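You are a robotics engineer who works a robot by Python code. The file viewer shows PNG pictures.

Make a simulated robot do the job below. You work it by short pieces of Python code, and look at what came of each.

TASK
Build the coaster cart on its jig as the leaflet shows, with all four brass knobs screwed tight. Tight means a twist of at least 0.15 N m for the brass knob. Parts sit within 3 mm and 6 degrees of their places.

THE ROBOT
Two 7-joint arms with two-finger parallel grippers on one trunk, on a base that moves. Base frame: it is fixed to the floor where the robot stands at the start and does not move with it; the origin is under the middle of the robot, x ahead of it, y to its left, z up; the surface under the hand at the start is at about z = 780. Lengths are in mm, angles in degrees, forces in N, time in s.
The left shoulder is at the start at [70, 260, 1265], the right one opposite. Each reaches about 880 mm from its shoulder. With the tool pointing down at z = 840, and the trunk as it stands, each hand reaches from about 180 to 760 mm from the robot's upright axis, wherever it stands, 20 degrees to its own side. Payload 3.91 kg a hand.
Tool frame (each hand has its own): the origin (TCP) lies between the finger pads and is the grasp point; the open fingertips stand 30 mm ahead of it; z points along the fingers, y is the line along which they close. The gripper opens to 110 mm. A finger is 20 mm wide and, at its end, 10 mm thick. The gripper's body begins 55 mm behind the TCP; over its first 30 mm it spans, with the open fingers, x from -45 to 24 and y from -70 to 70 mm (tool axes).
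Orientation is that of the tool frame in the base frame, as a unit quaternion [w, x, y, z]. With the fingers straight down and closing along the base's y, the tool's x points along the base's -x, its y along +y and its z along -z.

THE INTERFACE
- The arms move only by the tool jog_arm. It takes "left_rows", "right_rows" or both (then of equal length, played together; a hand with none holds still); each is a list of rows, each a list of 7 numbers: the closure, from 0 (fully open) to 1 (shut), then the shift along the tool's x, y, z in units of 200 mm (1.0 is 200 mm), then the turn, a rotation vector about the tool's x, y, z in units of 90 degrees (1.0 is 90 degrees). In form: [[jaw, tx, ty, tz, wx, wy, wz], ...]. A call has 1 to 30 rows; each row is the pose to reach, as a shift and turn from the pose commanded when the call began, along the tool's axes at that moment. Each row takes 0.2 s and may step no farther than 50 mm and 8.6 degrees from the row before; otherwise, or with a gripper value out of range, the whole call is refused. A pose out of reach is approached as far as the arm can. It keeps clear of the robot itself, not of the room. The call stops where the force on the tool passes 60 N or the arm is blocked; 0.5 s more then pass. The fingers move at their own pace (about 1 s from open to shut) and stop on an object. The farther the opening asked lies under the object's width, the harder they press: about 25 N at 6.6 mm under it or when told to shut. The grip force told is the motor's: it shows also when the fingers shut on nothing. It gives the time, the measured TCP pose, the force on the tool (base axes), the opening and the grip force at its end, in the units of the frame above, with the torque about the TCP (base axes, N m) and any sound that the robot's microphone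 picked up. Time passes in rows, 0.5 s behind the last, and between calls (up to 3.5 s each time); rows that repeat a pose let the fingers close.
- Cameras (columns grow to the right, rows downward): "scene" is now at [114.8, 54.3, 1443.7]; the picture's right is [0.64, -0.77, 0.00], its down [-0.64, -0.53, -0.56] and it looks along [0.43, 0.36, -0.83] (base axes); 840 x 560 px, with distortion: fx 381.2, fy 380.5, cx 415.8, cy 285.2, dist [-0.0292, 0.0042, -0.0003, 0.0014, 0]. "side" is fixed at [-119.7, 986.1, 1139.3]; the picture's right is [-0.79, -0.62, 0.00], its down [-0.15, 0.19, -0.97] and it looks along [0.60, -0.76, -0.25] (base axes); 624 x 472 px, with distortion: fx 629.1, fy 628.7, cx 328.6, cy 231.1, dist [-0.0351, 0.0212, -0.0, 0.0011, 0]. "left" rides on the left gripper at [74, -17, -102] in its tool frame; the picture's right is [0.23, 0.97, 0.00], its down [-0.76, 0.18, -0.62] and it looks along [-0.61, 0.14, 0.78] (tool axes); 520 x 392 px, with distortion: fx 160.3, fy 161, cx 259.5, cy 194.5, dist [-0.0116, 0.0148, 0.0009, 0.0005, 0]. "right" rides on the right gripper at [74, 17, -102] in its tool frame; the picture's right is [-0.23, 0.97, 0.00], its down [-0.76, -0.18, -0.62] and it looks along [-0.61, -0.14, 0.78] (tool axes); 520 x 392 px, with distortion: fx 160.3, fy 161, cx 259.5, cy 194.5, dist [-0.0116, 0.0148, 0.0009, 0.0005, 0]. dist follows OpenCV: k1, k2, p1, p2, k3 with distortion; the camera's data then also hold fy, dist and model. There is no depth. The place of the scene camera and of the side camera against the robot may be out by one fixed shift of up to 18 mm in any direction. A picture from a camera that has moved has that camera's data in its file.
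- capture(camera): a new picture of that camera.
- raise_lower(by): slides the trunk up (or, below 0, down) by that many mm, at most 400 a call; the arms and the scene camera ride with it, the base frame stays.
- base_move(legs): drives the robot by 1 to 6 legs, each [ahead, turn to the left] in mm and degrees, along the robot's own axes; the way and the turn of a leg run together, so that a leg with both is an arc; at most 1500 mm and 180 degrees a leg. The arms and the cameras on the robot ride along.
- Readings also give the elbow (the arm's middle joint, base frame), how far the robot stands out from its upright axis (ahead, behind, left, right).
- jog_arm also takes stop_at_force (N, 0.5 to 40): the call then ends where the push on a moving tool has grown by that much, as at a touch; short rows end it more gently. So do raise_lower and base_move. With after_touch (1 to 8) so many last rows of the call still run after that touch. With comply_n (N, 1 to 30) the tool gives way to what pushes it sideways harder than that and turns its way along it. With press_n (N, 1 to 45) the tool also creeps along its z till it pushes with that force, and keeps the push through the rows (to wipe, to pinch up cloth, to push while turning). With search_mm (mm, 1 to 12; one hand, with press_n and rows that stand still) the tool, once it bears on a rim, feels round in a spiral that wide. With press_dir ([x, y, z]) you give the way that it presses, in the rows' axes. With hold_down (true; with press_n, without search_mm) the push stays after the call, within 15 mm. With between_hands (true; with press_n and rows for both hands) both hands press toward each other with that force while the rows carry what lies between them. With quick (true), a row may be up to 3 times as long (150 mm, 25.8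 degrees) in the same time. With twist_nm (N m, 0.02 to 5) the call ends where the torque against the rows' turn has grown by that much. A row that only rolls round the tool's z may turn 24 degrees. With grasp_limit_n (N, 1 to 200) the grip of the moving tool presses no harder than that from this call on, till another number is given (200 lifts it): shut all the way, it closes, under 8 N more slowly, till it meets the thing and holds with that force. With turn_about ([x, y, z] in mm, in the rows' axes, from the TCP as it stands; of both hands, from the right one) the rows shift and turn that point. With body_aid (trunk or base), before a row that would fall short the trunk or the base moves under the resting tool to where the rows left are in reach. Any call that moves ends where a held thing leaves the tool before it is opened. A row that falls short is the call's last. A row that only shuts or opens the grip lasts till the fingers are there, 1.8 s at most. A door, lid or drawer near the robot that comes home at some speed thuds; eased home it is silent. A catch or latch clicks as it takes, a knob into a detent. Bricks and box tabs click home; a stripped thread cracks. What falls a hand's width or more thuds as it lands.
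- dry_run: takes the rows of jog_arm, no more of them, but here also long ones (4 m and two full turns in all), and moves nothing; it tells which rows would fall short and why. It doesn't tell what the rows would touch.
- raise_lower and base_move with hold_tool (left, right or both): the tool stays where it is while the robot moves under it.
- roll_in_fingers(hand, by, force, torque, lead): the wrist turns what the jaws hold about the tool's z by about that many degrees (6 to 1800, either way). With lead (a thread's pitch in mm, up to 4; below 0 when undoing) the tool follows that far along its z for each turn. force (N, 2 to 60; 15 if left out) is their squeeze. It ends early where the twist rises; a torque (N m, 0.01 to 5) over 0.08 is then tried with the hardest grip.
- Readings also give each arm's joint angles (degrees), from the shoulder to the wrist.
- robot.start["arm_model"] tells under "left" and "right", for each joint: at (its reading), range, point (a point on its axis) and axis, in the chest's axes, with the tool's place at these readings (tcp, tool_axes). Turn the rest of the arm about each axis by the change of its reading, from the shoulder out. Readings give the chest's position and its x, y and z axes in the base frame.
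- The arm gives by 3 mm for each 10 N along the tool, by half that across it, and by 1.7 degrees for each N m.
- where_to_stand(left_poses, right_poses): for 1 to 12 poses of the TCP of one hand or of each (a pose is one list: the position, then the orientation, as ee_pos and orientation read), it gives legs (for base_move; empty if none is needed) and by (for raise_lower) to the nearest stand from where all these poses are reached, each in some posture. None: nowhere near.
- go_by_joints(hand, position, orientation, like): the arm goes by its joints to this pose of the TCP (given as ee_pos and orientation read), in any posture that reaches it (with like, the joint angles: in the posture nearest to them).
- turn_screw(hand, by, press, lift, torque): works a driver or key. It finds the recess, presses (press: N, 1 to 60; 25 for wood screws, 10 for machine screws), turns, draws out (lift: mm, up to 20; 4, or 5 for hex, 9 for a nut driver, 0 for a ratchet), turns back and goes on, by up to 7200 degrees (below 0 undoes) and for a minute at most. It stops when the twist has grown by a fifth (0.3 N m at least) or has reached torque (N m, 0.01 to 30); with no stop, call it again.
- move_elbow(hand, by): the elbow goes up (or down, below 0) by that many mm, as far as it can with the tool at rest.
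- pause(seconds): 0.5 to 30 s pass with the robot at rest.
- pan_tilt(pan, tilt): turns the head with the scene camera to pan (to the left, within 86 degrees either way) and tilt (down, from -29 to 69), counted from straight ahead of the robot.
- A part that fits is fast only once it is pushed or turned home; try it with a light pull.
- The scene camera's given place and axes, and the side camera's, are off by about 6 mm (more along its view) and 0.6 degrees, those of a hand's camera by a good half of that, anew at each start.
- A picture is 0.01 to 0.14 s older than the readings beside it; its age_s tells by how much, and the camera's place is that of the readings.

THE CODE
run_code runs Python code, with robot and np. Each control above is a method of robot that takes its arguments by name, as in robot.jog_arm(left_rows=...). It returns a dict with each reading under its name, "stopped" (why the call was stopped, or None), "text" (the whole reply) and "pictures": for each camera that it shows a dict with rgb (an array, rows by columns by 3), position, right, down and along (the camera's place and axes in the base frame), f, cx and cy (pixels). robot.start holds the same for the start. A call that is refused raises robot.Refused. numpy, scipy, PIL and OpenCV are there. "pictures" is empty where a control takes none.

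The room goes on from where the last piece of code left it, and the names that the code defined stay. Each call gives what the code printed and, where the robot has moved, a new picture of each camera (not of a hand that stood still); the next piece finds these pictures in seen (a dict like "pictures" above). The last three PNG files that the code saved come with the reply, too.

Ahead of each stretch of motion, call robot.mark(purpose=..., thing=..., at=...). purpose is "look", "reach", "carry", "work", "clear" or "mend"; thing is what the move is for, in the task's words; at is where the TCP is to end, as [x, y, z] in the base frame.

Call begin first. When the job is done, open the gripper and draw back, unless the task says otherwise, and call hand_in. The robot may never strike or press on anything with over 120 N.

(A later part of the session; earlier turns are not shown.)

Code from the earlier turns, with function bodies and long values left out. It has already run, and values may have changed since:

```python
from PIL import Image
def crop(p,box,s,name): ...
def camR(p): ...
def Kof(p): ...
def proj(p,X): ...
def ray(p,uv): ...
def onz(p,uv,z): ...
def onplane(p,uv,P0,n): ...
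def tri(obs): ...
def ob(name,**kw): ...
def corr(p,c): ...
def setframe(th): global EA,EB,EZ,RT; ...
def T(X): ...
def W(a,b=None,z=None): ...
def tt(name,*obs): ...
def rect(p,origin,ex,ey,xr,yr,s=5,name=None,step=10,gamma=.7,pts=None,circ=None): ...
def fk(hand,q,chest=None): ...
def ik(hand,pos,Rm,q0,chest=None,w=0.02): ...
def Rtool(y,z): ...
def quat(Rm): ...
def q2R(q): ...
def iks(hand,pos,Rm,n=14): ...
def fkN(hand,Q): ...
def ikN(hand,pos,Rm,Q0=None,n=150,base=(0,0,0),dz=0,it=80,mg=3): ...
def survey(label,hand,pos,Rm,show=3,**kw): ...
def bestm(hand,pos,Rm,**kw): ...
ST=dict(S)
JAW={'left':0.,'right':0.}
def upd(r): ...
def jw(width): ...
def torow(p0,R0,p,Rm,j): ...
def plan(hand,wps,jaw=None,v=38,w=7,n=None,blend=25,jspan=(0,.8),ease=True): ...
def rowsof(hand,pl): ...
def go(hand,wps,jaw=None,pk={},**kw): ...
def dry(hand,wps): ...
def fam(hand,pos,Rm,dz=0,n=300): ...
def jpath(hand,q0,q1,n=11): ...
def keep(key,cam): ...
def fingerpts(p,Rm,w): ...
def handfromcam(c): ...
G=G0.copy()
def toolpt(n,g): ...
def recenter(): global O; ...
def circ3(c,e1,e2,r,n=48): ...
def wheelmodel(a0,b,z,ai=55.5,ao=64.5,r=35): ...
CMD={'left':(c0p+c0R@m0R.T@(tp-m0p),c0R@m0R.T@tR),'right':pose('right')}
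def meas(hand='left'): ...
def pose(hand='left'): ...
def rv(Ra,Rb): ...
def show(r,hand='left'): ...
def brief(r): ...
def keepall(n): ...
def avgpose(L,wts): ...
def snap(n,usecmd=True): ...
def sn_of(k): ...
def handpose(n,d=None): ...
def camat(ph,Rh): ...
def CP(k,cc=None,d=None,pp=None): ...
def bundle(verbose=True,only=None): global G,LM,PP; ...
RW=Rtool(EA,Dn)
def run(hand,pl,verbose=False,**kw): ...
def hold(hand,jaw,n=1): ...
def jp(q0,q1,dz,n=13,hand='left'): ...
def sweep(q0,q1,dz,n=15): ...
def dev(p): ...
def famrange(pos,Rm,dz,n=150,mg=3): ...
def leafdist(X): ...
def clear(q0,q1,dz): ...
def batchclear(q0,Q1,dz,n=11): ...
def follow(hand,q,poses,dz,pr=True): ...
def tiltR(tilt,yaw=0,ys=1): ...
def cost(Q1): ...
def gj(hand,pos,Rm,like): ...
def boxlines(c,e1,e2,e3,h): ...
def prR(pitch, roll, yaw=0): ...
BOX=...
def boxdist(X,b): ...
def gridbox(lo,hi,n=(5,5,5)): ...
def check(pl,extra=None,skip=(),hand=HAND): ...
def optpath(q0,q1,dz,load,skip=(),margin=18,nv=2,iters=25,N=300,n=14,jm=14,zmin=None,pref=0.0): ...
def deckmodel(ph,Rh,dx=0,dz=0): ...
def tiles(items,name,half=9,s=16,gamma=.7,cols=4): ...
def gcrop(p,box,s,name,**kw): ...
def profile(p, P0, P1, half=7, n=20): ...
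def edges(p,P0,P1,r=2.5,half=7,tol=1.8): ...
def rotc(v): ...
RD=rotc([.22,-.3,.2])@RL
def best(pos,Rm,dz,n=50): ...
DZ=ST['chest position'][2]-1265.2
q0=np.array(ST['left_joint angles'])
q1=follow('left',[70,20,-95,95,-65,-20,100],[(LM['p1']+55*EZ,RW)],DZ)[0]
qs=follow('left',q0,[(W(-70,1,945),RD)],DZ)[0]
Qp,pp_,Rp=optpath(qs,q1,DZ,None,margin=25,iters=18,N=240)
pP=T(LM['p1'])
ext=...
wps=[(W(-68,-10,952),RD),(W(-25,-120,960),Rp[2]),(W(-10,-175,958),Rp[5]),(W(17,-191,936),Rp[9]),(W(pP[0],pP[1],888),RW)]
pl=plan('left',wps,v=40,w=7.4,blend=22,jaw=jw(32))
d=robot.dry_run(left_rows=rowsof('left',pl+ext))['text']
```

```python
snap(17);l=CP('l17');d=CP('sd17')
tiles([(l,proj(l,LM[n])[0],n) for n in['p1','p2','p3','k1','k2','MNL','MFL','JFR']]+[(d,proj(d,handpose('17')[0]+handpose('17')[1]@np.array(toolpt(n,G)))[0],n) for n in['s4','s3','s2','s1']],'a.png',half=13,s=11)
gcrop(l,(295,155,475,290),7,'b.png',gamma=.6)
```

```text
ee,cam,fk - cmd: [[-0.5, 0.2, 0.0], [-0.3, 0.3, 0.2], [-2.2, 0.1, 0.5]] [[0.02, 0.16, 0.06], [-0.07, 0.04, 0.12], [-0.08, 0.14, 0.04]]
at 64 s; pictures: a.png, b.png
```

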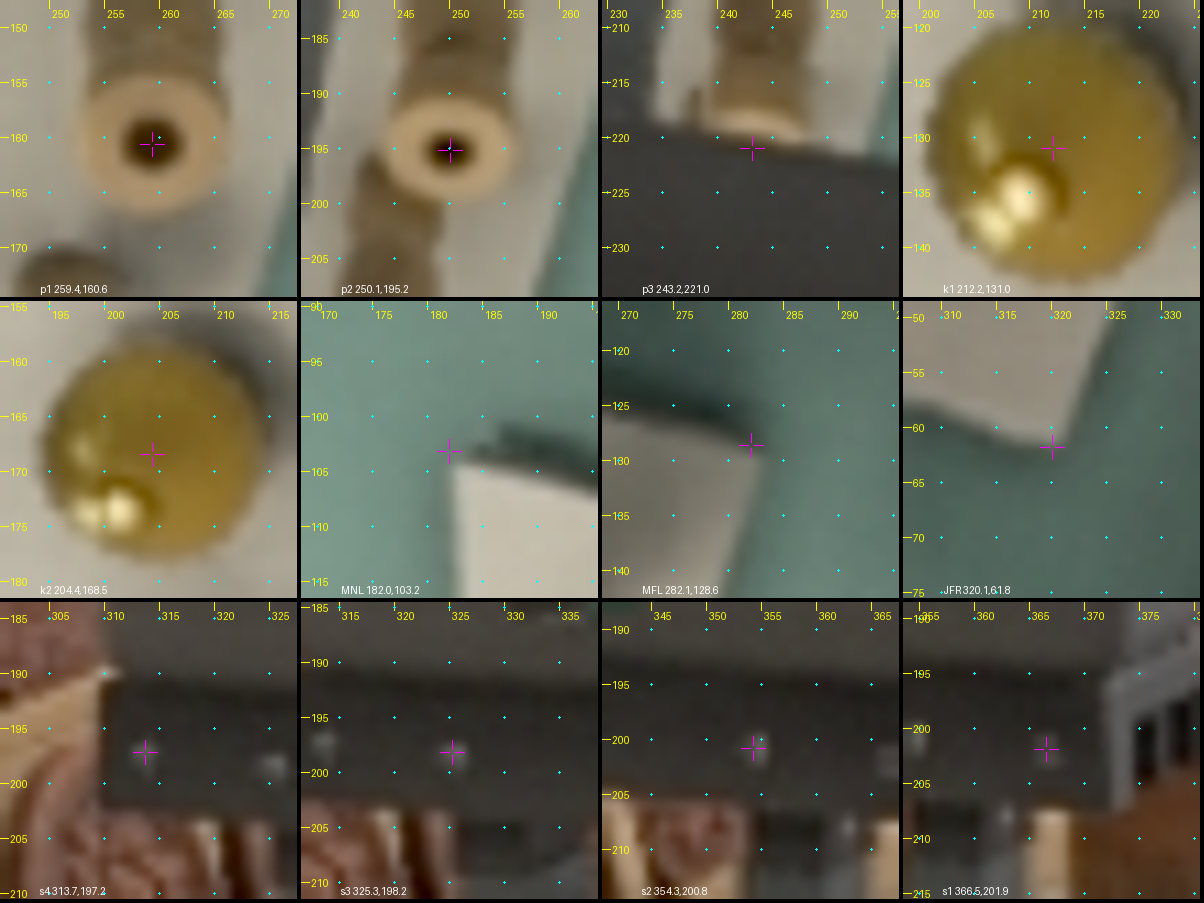

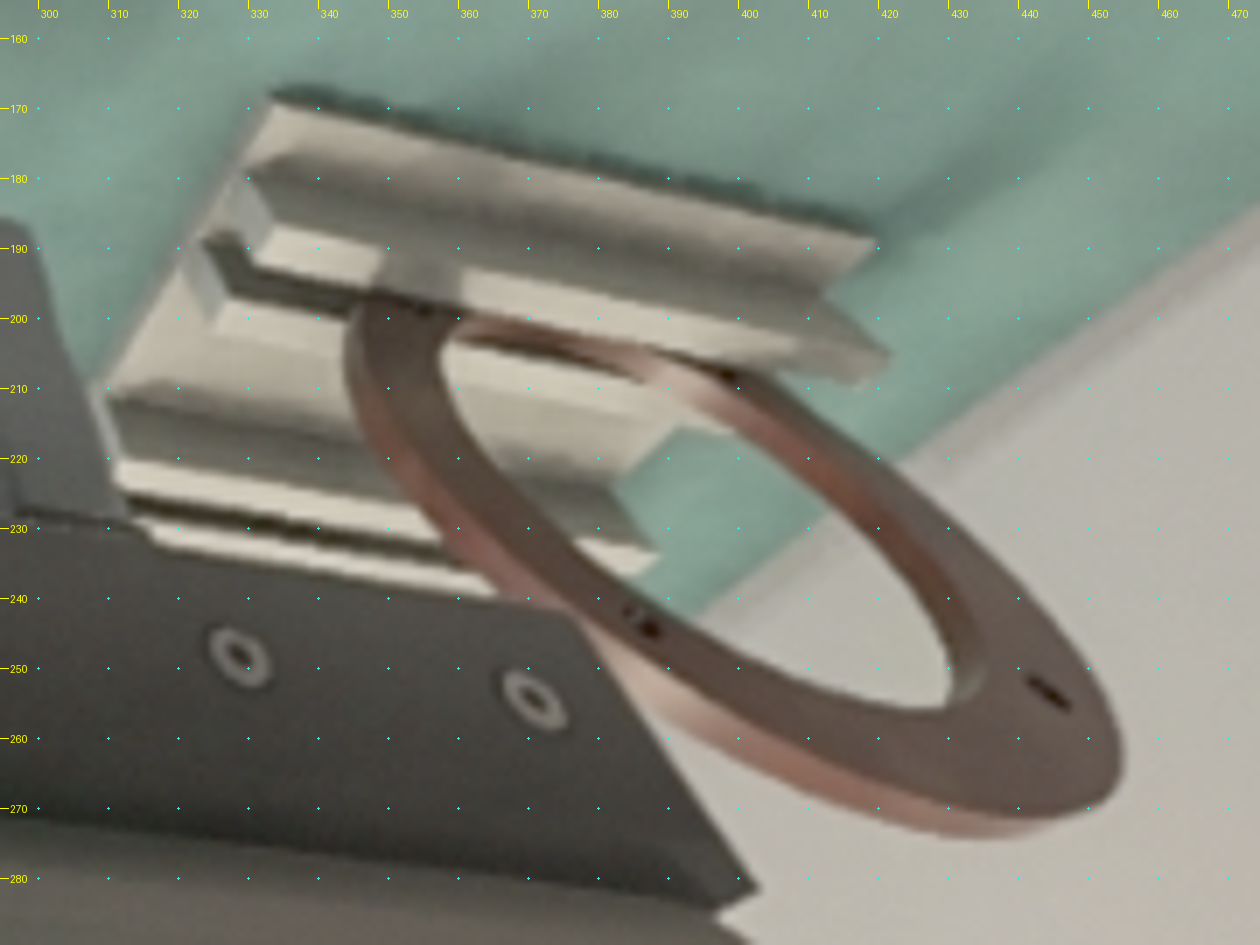

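```python
ob('p1',l17=(259.3,160.6));ob('p2',l17=(250.1,195.3));ob('k1',l17=(212.2,131));ob('k2',l17=(204.2,168.5));ob('MNL',l17=(182.3,103.9));ob('JFR',l17=(320.3,61.8))
def grab(pos,Rm=None,v=20,j=1.0):
    Rm=RW if Rm is None else Rm
    pl=plan('left',[(pos,Rm)],v=v);return run('left',pl+[(pl[-1][0],pl[-1][1],j)])
r=grab(W(40.4,-193.3,843.6))
t=T(LM['FRt']);print(t)
robot.mark(purpose='carry',thing='first wooden post',at=list(W(t[0],t[1],899.5)))
r=go('left',[(W(40.4,-193.3,890),RW),(W(39,-110,975),RW),(W(t[0]+.3,t[1],982),RW),(W(t[0]+.3,t[1],969),RW)],pk=dict(v=34,blend=14))
```

```text
stop None | T [  39.22 -194.4   841.7 ] w 14.4 gf 24.9 F [-0.34 -0.54 -0.7 ] M [-0.02 -0.03 -0.02] q [59.3, 23.1, -93.3, 78.8, -68.4, -24.2, 65.5] chest z 1379.2 t 66.5
   cmd [  40.4 -193.3  843.6] meas-cmd [-1.18 -1.1  -1.9 ] [ 0.02  0.16 -0.1 ]
[ 37.68 -37.69 906.46]
stop None | T [ 37.88 -37.9  970.8 ] w 14.4 gf 24.7 F [-0.07  0.12 -0.4 ] M [-0.02  0.   -0.02] q [79.7, 49.0, -106.2, 108.5, -69.1, -13.7, 71.7] chest z 1379.7 t 69.0
   cmd [ 37.98 -37.69 969.  ] meas-cmd [-0.1  -0.21  1.8 ] [ 0.02  0.16 -0.1 ]
at 69 s; pictures: scene, left, side
```

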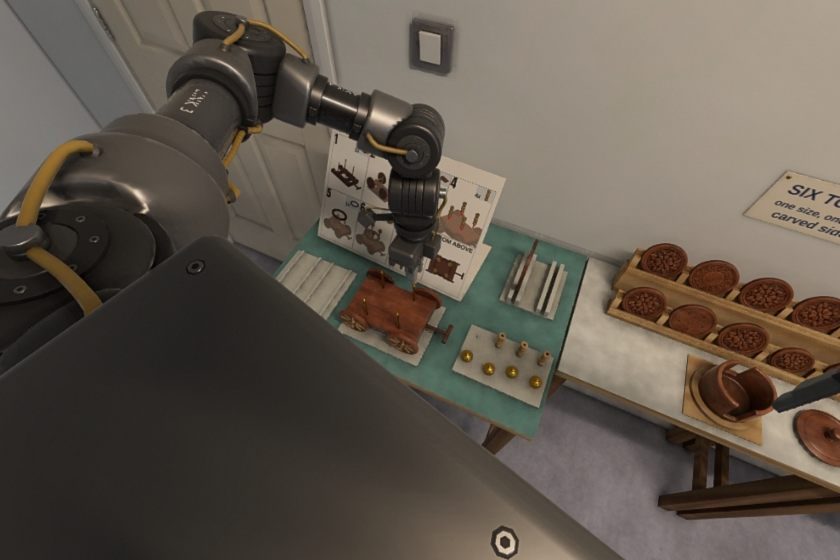

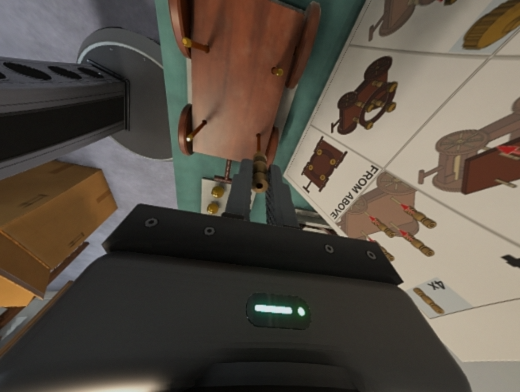

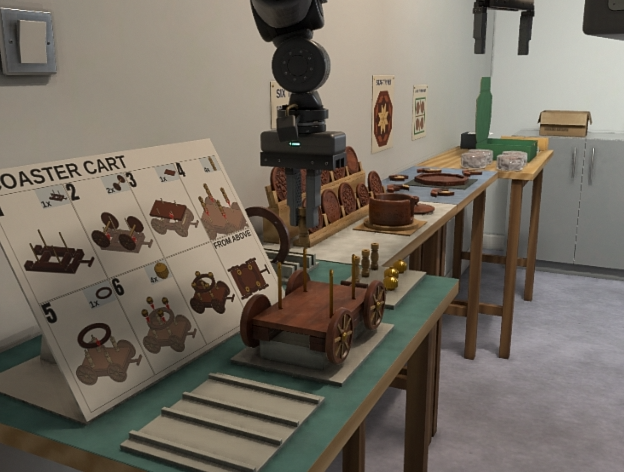

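```python
def postview(n,rod,top=6,bot=57.3,r=7.5):
    n=str(n);ph,Rh=handpose(n);t=LM[rod+'t']
    c0=ph+Rh[:,2]*top;c1=ph+Rh[:,2]*bot
    L=[circ3(c0,EA,EB,r),circ3(c0,EA,EB,3),circ3(c1,EA,EB,r)]
    pts=[LM[k+'t'] for k in('NL','NR','FL','FR')]+[np.r_[LM[k+'t'][:2],842] for k in('NL','NR','FL','FR')]
    print('model post bottom - rod tip',RT@(c1-t))
    ims=[]
    for k,hw,hh,s in(('l',30,40,11),('sd',18,40,11),('sc',15,31,14)):
        p=CP(k+n);u,v=np.round(proj(p,(c1+(8*EZ if k=='l' else 0)))[0]).astype(int)
        ims.append(gcrop(p,(u-hw,v-hh,u+hw,v+hh),s,'/tmp/t.png',lines=L,pts=pts,gamma=.6))
    out=Image.new('RGB',(sum(i.width for i in ims),max(i.height for i in ims)));x=0
    for i in ims: out.paste(i,(x,0));x+=i.width
    out.save('a.png')
    p=CP('l'+n);tiles([(p,uv,'') for uv in proj(p,pts) if 13<uv[0]<505 and 13<uv[1]<225],'b.png',half=11,s=12)
snap(18);postview(18,'FR')
```

```text
ee,cam,fk - cmd: [[-0.1, -0.2, 1.8], [1.4, 0.4, 1.5], [-1.1, 0.5, 1.0]] [[0.02, 0.16, -0.1], [-0.1, 0.16, 0.15], [-0.05, 0.13, 0.04]]
model post bottom - rod tip [0.33 0.1  6.19]
at 69 s; pictures: a.png, b.png
```

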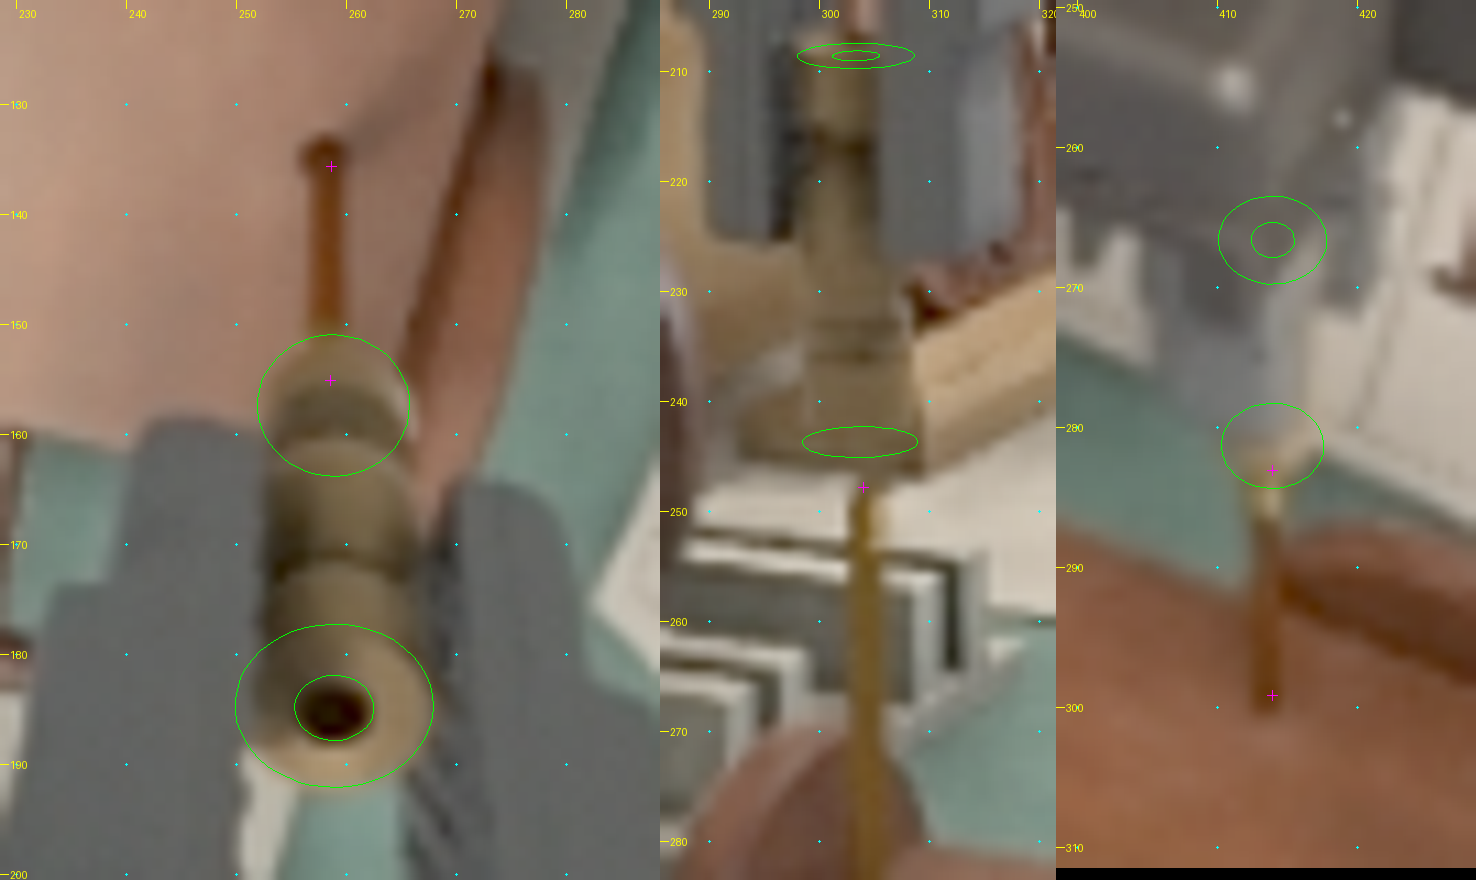

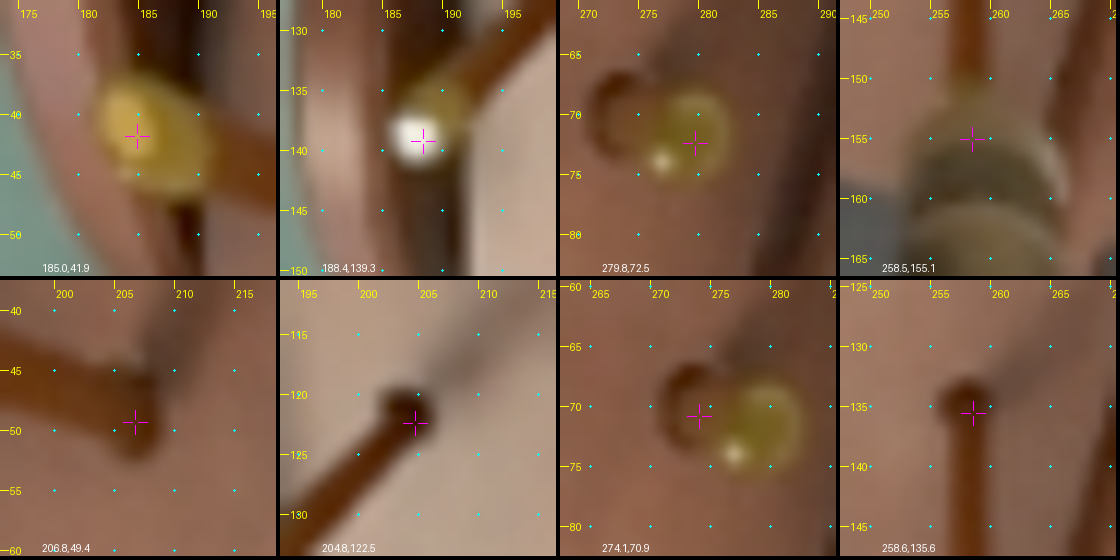

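```python
def slide(dxy,zs,f=3,Rm=None):
    p,Rc=CMD['left'];t=T(p)+np.r_[dxy,0]
    pl=[(W(t[0],t[1],z),Rc if Rm is None else Rm,JAW['left']) for z in zs]
    return run('left',pl,stop_at_force=f)
r=slide((-.5,.6),[967,964,961,958,950,940,930,920,910,903,900,897,894])
```

```text
(cmd put on the line)
stop stopped in row 13 (left hand): the force on the tool changed by as much as was asked; the commanded pose now lies on the row's line, as far along as the tool got | T [ 37.47 -38.31 895.5 ] w 14.4 gf 24.6 F [-0.8   0.51  0.5 ] M [-0.01 -0.01 -0.03] q [70.8, 46.0, -107.2, 98.8, -60.8, -17.5, 64.0] chest z 1379.7 t 73.3
   cmd [ 37.48 -37.09 896.14] meas-cmd [-0.01 -1.22 -0.64] [-0.05  0.25 -0.1 ]
left joints allow a turn about the tool's z of: [240.0, -110.0]
stopped in row 13 (left hand): the force on the tool changed by as much as was asked; the commanded pose now lies on the row's line, as far along as the tool got
at 73 s; pictures: scene, left, side
```

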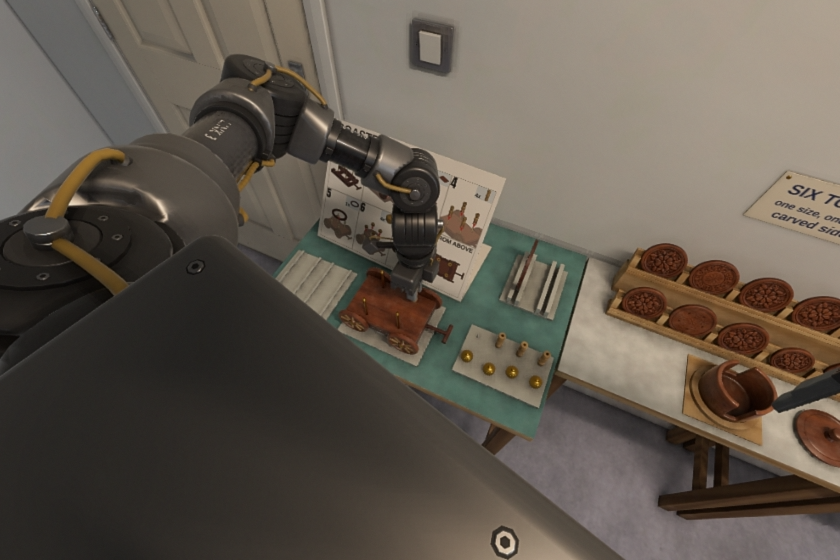

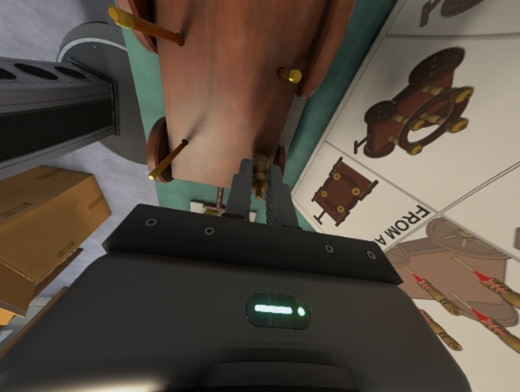

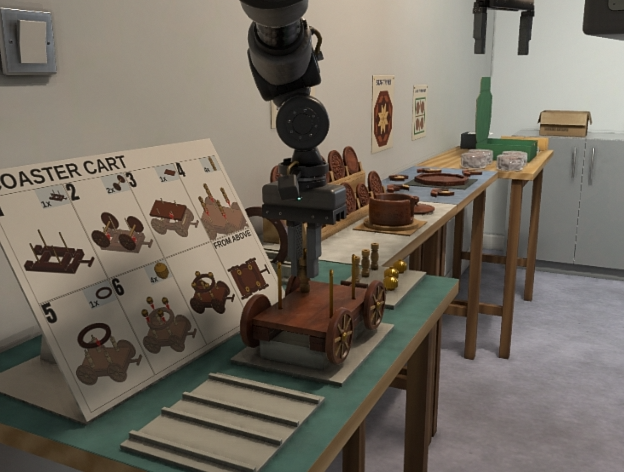

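```python
snap(19)
gcrop(CP('sd19'),(270,225,340,310),10,'c.png',gamma=.6,step=0,pts=[W(37.7,-37.7,z) for z in(841,842)])
def release(thing,w=26):
    p=CMD['left'][0];robot.mark(purpose='clear',thing=thing,at=list(p+50*EZ))
    return run('left',hold('left',jw(w)))
def fetchpost(pn,rod,name,dxy=(0,0),hov=(0,0)):
    c=T(CMD['left'][0]);p=T(LM[pn]);t=T(LM[rod+'t'])
    robot.mark(purpose='reach',thing=name,at=list(W(p[0],p[1],843.6)))
    pl=plan('left',[(W(c[0],c[1],950),RW),(W((c[0]+p[0])/2,min(c[1]-60,-90),950),RW),(W(p[0]+dxy[0],p[1]+dxy[1],895),RW),(W(p[0]+dxy[0],p[1]+dxy[1],843.6),RW)],jaw=jw(32),v=36,blend=14)
    r=run('left',pl+[(pl[-1][0],pl[-1][1],jw(32)),(pl[-1][0],pl[-1][1],1.0)])
    if r['stopped'] or not 13<ST['left_gripper_width']<16: return
    robot.mark(purpose='carry',thing=name,at=list(W(t[0],t[1],896.5)))
    a,b=t[0]+hov[0],t[1]+hov[1]
    r=go('left',[(W(p[0]+dxy[0],p[1]+dxy[1],895),RW),(W((p[0]+a)/2 if a<0 else a,-110,978),RW),(W(a,b,981),RW),(W(a,b,968),RW)],pk=dict(v=36,blend=14))
release('first wooden post')
fetchpost('p2','FL','second wooden post',dxy=(.4,0),hov=(-.2,.4))
```

```text
ee,cam,fk - cmd: [[-0.0, -1.2, -0.6], [1.3, 0.4, 0.9], [-0.7, -0.2, 0.6]] [[-0.05, 0.25, -0.1], [-0.17, 0.23, 0.05], [-0.08, 0.1, 0.0]]
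stop None | T [ 37.37 -38.29 895.1 ] w 26.5 gf 0.1 F [-1.05  0.77 -0.6 ] M [-0.02 -0.    0.  ] q [70.7, 46.0, -107.2, 99.0, -60.8, -17.7, 64.1] chest z 1379.7 t 74.0
   cmd [ 37.48 -37.09 896.14] meas-cmd [-0.11 -1.2  -1.04] [ 0.02  0.16 -0.1 ]
    left_mean force [-0.13, 0.14, 0.58]
    right_mean force [-0.06, 0.01, -0.15]
stop None | T [  39.12 -243.18  841.8 ] w 14.3 gf 25.2 F [ 0.2  -0.46  0.1 ] M [ 0.01  0.03 -0.02] q [66.4, 14.6, -106.9, 74.9, -61.9, -16.5, 73.4] chest z 1378.8 t 77.2
   cmd [  40.3  -241.03  843.6 ] meas-cmd [-1.18 -2.15 -1.8 ] [-0.02 -0.16 -0.1 ]
    left_mean force [0.16, 0.12, 0.1]
    right_mean force [-0.43, 0.15, 0.02]
stop None | T [ 36.24  37.45 967.4 ] w 14.3 gf 25.0 F [0.77 0.63 0.3 ] M [-0.    0.02 -0.02] q [81.0, 59.3, -109.0, 108.4, -65.7, -12.8, 60.9] chest z 1377.5 t 80.3
   cmd [ 37.55  38.16 968.  ] meas-cmd [-1.3  -0.71 -0.6 ] [-0.02 -0.16 -0.1 ]
at 80 s; pictures: scene, left, side, c.png
```

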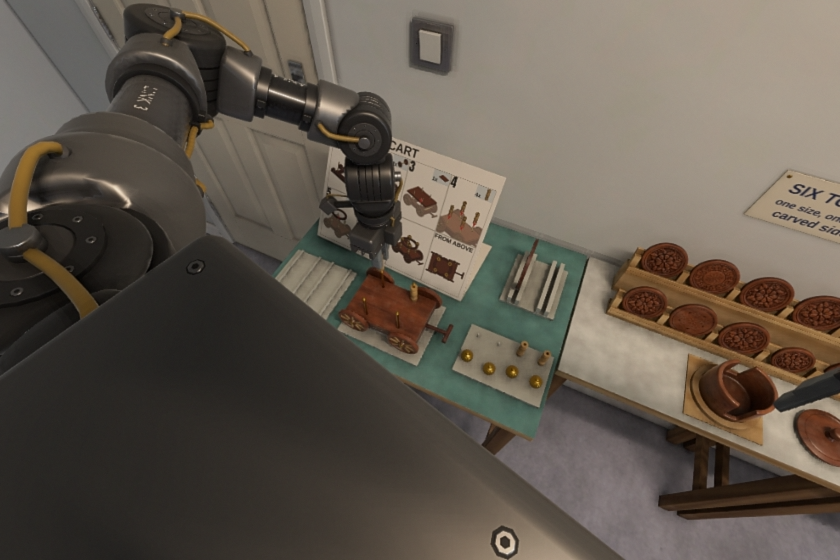

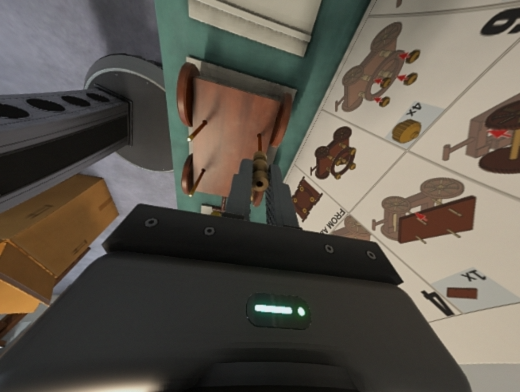

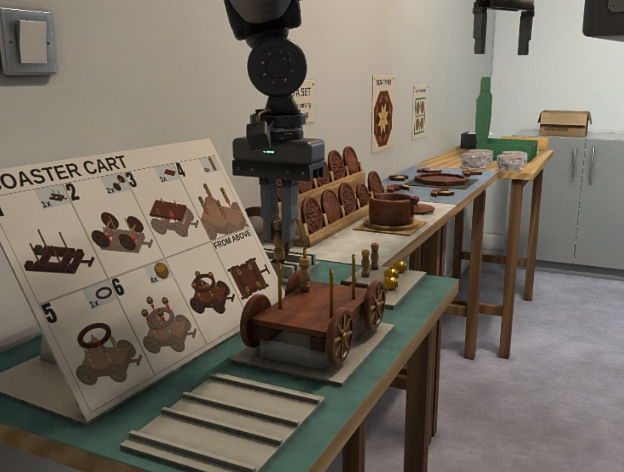

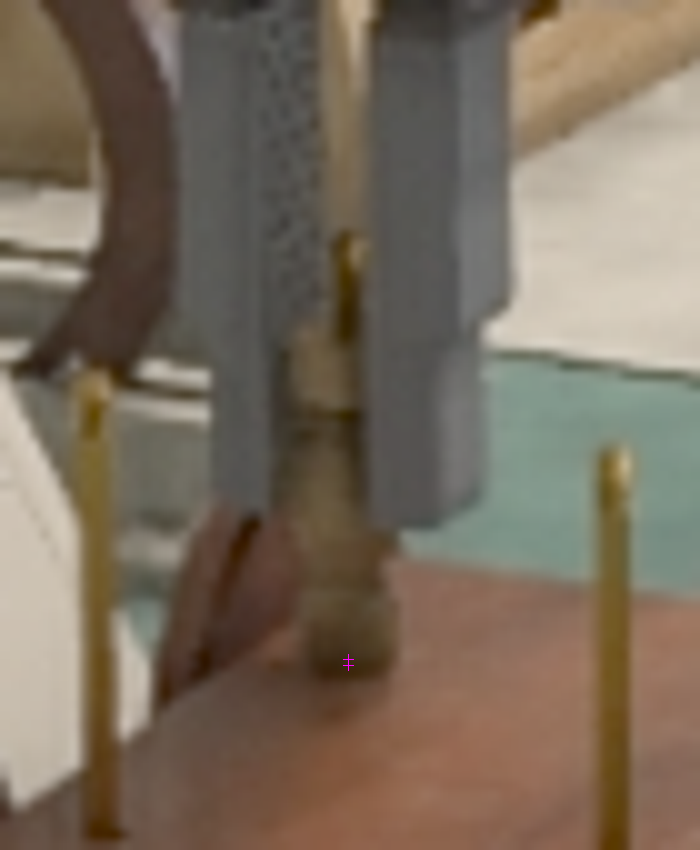

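```python
snap(20);postview(20,'FL',top=6,bot=55.7)
def sideoff(n,rod,bot=55.7):
    n=str(n);ph,Rh=handpose(n);t=LM[rod+'t'];p=CP('sd'+n)
    z0=ph[2]-bot
    a=edges(p,t-25*EZ,t-4*EZ,r=2.3,half=5,tol=1.3);b=edges(p,np.r_[t[:2],z0+2],np.r_[t[:2],z0+8],r=7.3,half=11,tol=2.2)
    print('side: rod',np.round(a[:2],2),'post',np.round(b[:2],2),'post-rod %.2f along'%(b[0]-a[0]),a[2][:2])
sideoff(20,'FL');sideoff(18,'FR')
```

```text
ee,cam,fk - cmd: [[-1.3, -0.7, -0.6], [-0.7, 0.9, 0.0], [-0.6, -0.2, 0.2]] [[-0.02, -0.16, -0.1], [-0.05, -0.21, 0.1], [0.08, -0.25, -0.01]]
model post bottom - rod tip [-0.66  0.41  5.83]
side: rod [0.41 3.07] post [-0.54 15.22] post-rod -0.95 along [0.87 0.49]
side: rod [-0.28  4.75] post [-0.7  13.66] post-rod -0.43 along [0.89 0.45]
at 80 s; pictures: a.png, b.png
```

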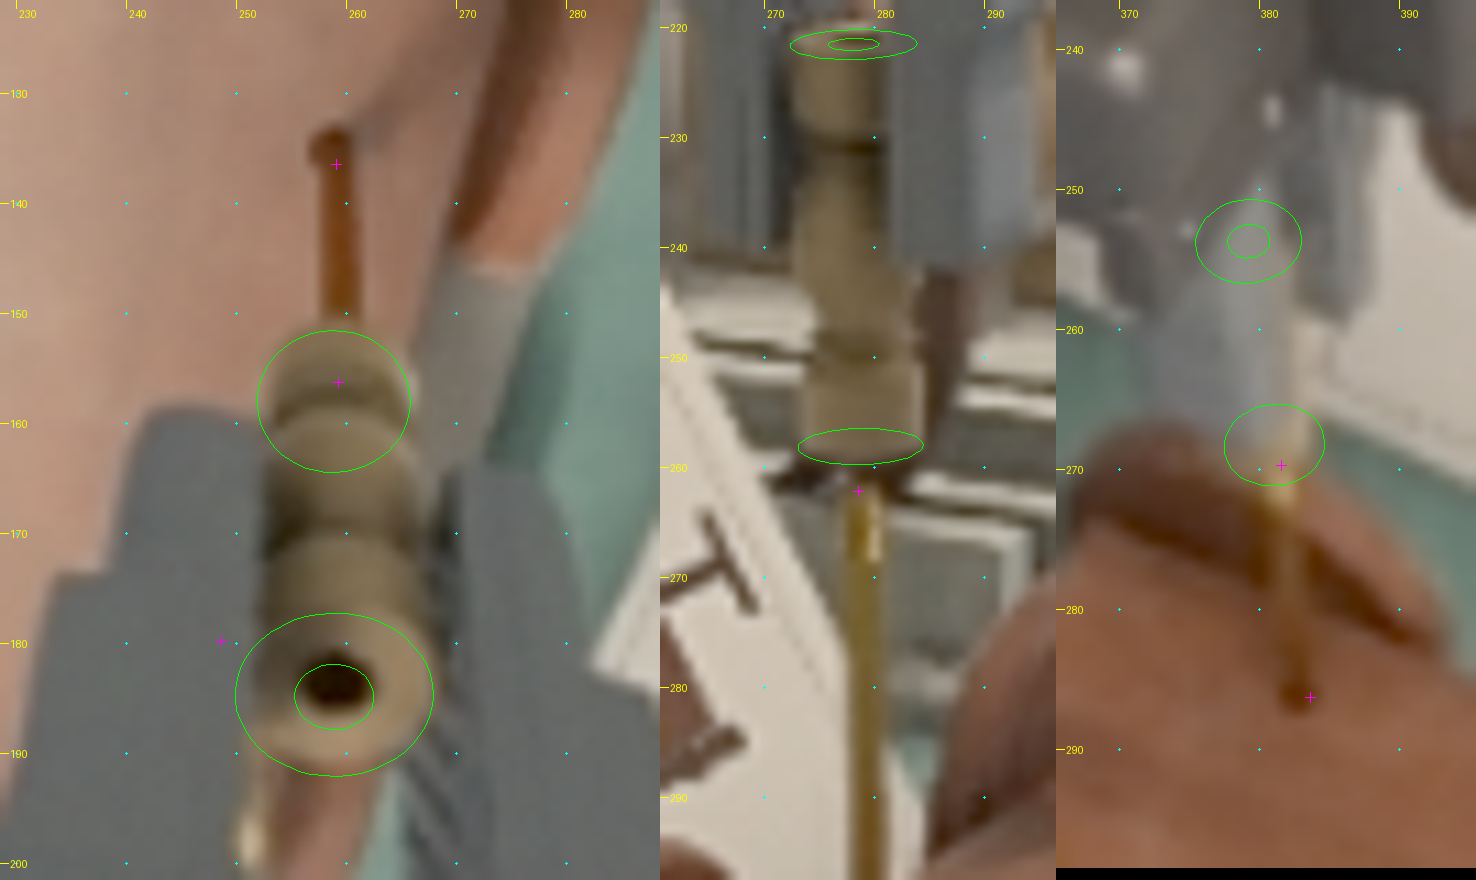

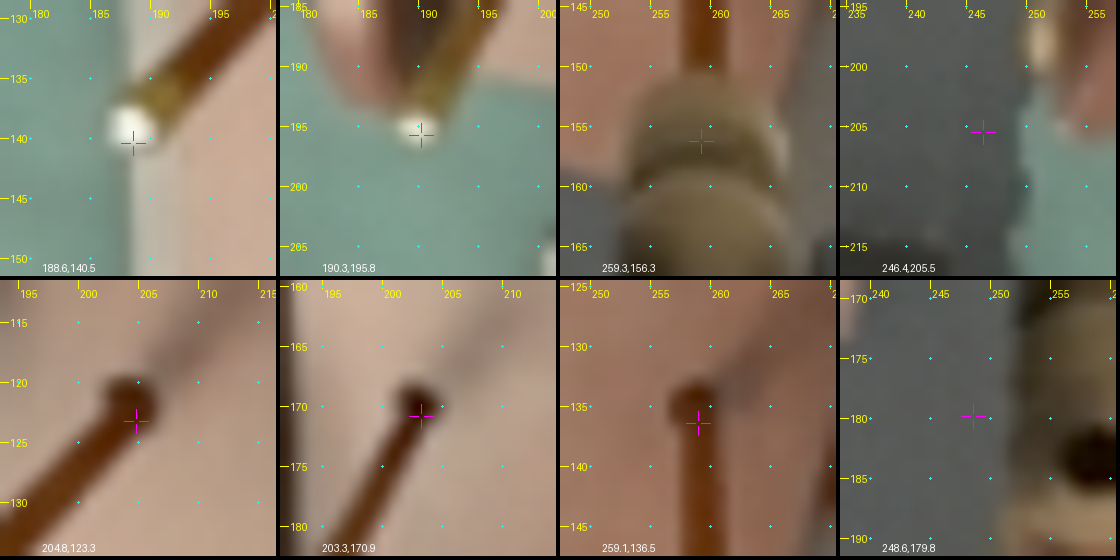

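```python
ZS=[966,963,960,957,950,940,930,920,910,902,898,895,892]
r=slide((.6,-.5),ZS)
```

```text
(cmd put on the line)
stop stopped in row 9 (left hand): the force on the tool changed by as much as was asked; the commanded pose now lies on the row's line, as far along as the tool got | T [ 36.1   36.45 915.3 ] w 14.3 gf 24.9 F [0.58 0.27 0.9 ] M [-0.03 -0.    0.02] q [75.4, 56.3, -111.7, 102.0, -58.0, -14.7, 56.8] chest z 1377.5 t 83.6
   cmd [ 38.15  37.66 915.73] meas-cmd [-2.05 -1.2  -0.43] [-0.02 -0.16 -0.1 ]
left joints allow a turn about the tool's z of: [230.0, -120.0]
stopped in row 9 (left hand): the force on the tool changed by as much as was asked; the commanded pose now lies on the row's line, as far along as the tool got
at 84 s; pictures: scene, left, side
```

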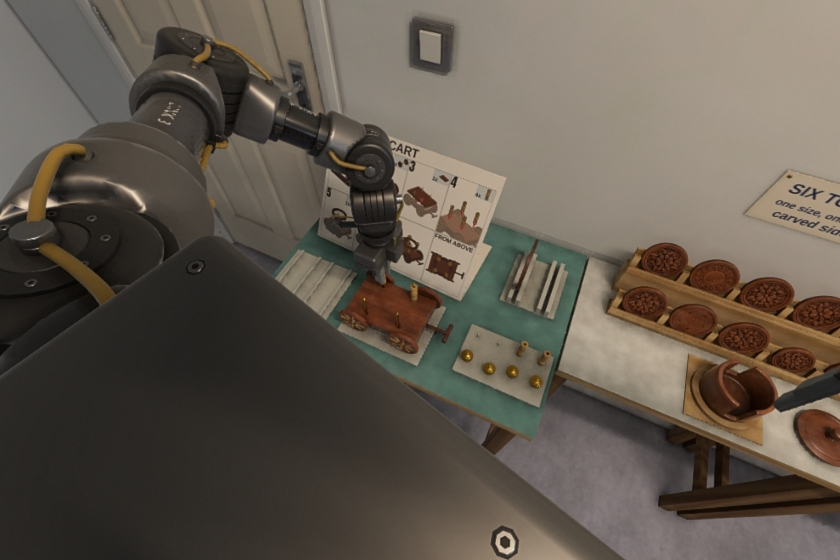

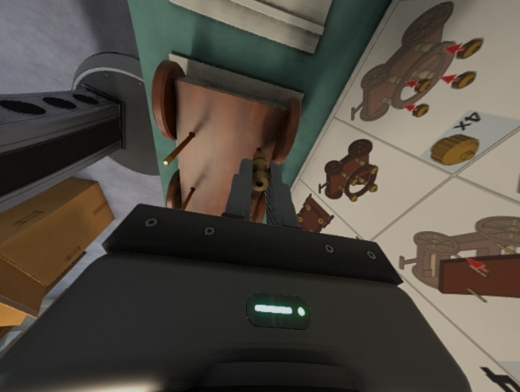

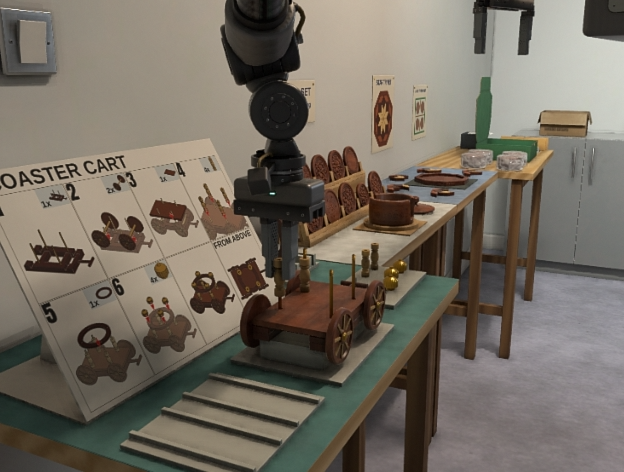

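```python
r=slide((0,0),[910,904,899,896,893],f=5)
```

```text
(cmd put on the line)
stop stopped in row 5 (left hand): the force on the tool changed by as much as was asked; the commanded pose now lies on the row's line, as far along as the tool got | T [ 36.15  36.65 896.3 ] w 14.3 gf 25.0 F [ 0.15 -0.65  0.1 ] M [-0.02  0.01 -0.02] q [72.8, 55.2, -111.8, 99.3, -55.6, -15.2, 55.1] chest z 1377.5 t 85.5
   cmd [ 38.15  37.66 896.36] meas-cmd [-2.   -1.01 -0.06] [ 0.   0.  -0.1]
left joints allow a turn about the tool's z of: [230.0, -120.0]
stopped in row 5 (left hand): the force on the tool changed by as much as was asked; the commanded pose now lies on the row's line, as far along as the tool got
at 85 s; pictures: scene, left, side
```

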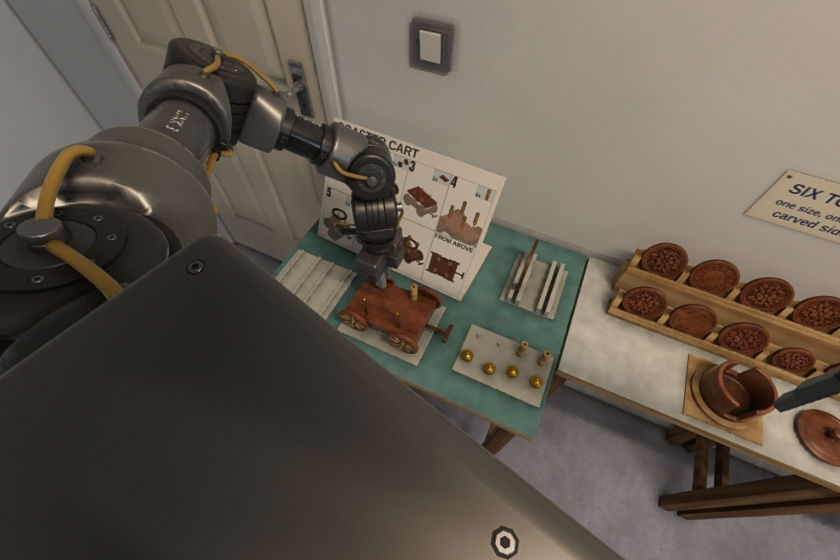

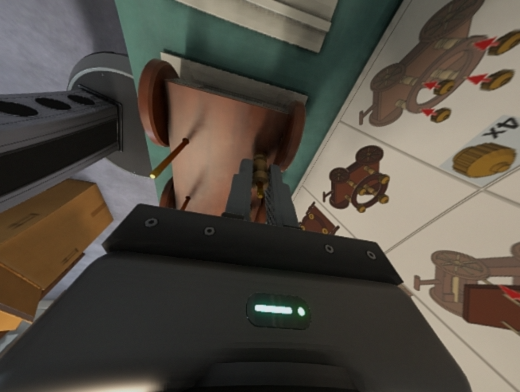

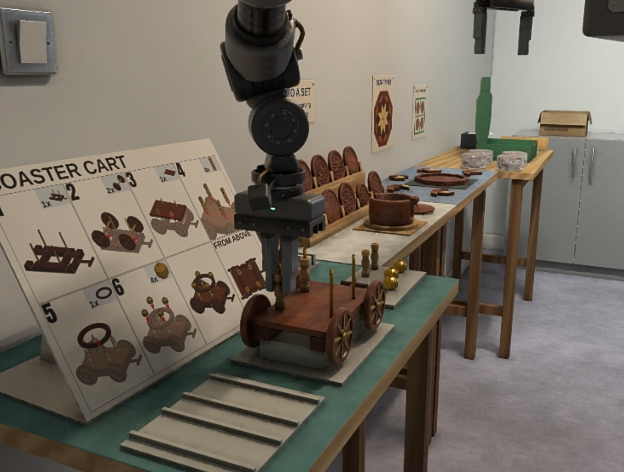

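```python
release('second wooden post')
fetchpost('p3','NR','third wooden post',dxy=(.6,.7),hov=(.2,.4))
```

```text
stop None | T [ 35.97  38.44 895.  ] w 26.3 gf 0.1 F [ 0.17 -0.97 -0.4 ] M [0.02 0.01 0.  ] q [72.8, 55.3, -111.8, 99.3, -55.6, -15.2, 55.0] chest z 1377.5 t 86.0
   cmd [ 38.15  37.66 896.36] meas-cmd [-2.18  0.79 -1.36] [ 0.   0.  -0.1]
    left_mean force [-0.03, -0.25, 0.28]
    right_mean force [0.02, 0.3, 0.11]
stop None | T [  39.25 -288.1   841.8 ] w 14.7 gf 25.0 F [-0.29  0.07 -1.2 ] M [-0.03  0.01  0.01] q [67.6, 7.2, -109.6, 68.0, -61.2, -12.5, 75.2] chest z 1378.0 t 89.9
   cmd [  40.47 -288.37  843.6 ] meas-cmd [-1.22  0.27 -1.8 ] [ 0.09  0.07 -0.1 ]
    left_mean force [0.35, -0.14, -0.13]
    right_mean force [0.1, -0.24, 0.09]
stop None | T [-37.12 -36.84 969.1 ] w 14.7 gf 24.5 F [-0.17  0.97 -0.6 ] M [-0.01  0.    0.  ] q [80.7, 50.7, -112.1, 124.4, -68.4, -21.0, 84.6] chest z 1375.7 t 92.7
   cmd [-37.6  -37.38 968.  ] meas-cmd [0.48 0.54 1.1 ] [ 0.16 -0.02 -0.1 ]
at 93 s; pictures: scene, left, side
```

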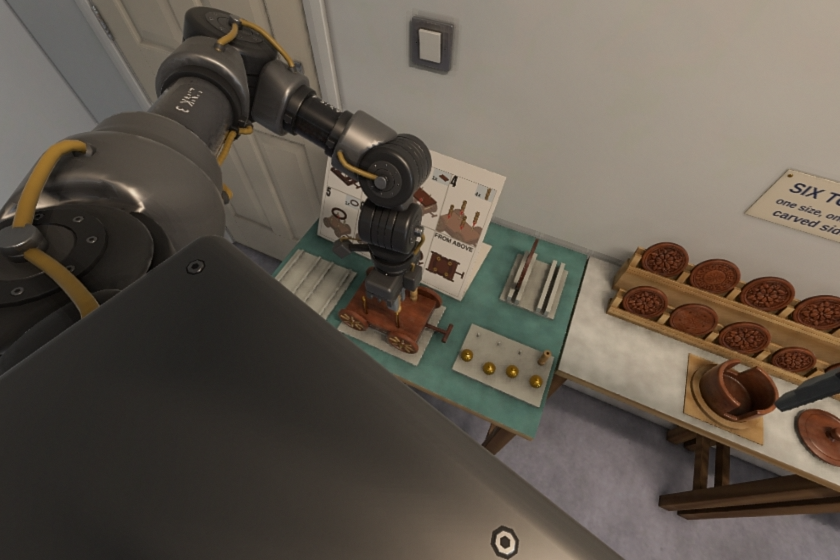

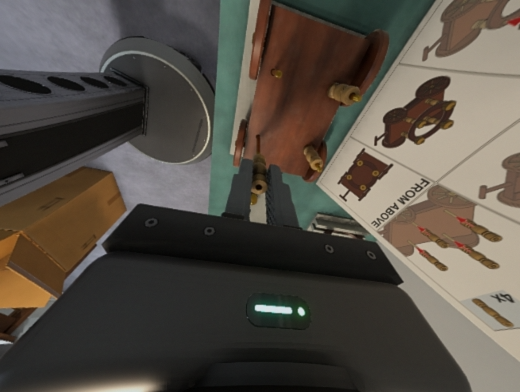

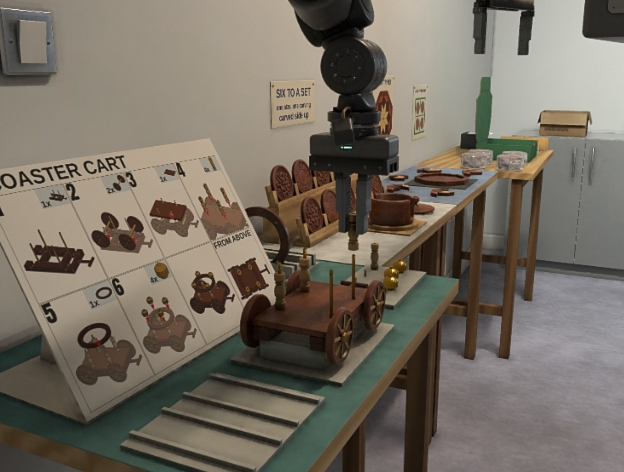

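```python
snap(21);postview(21,'NR',top=6,bot=55.7);sideoff(21,'NR')
```

```text
ee,cam,fk - cmd: [[0.5, 0.5, 1.1], [1.1, 2.0, 1.4], [0.1, 1.3, 0.7]] [[0.16, -0.02, -0.1], [-0.01, 0.15, 0.16], [0.05, 0.07, 0.03]]
model post bottom - rod tip [0.55 1.26 6.6 ]
side: rod [-0.29  4.14] post [ 0.22 14.55] post-rod 0.51 along [0.93 0.37]
at 93 s; pictures: a.png, b.png
```

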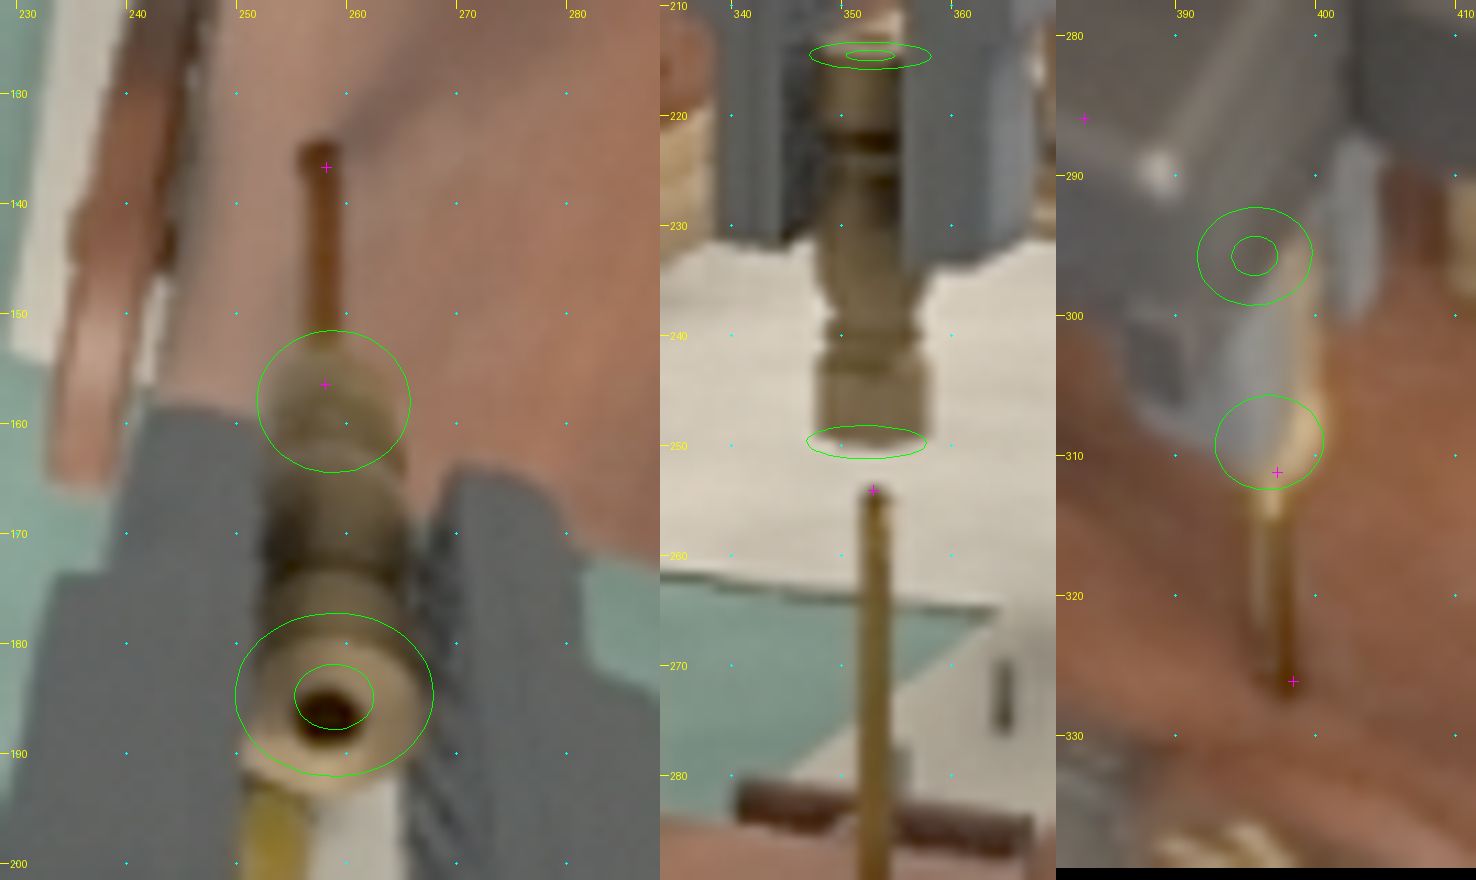

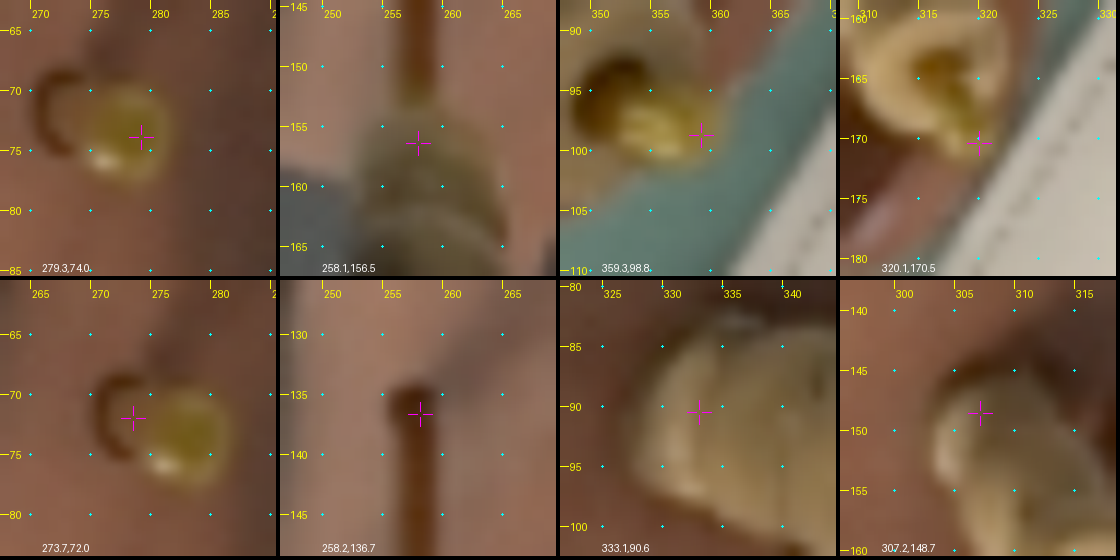

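```python
r=slide((-.7,.35),ZS,f=4.5)
```

```text
(cmd put on the line)
stop stopped in row 13 (left hand): the force on the tool changed by as much as was asked; the commanded pose now lies on the row's line, as far along as the tool got | T [-38.67 -37.7  897.  ] w 14.7 gf 24.7 F [-0.2   0.46  1.6 ] M [-0.    0.02 -0.02] q [71.3, 48.1, -113.8, 114.2, -59.2, -26.1, 75.2] chest z 1375.9 t 96.9
   cmd [-38.3  -37.03 896.73] meas-cmd [-0.37 -0.67  0.27] [ 0.09  0.07 -0.1 ]
left joints allow a turn about the tool's z of: [250.0, -100.0]
stopped in row 13 (left hand): the force on the tool changed by as much as was asked; the commanded pose now lies on the row's line, as far along as the tool got
at 97 s; pictures: scene, left, side
```

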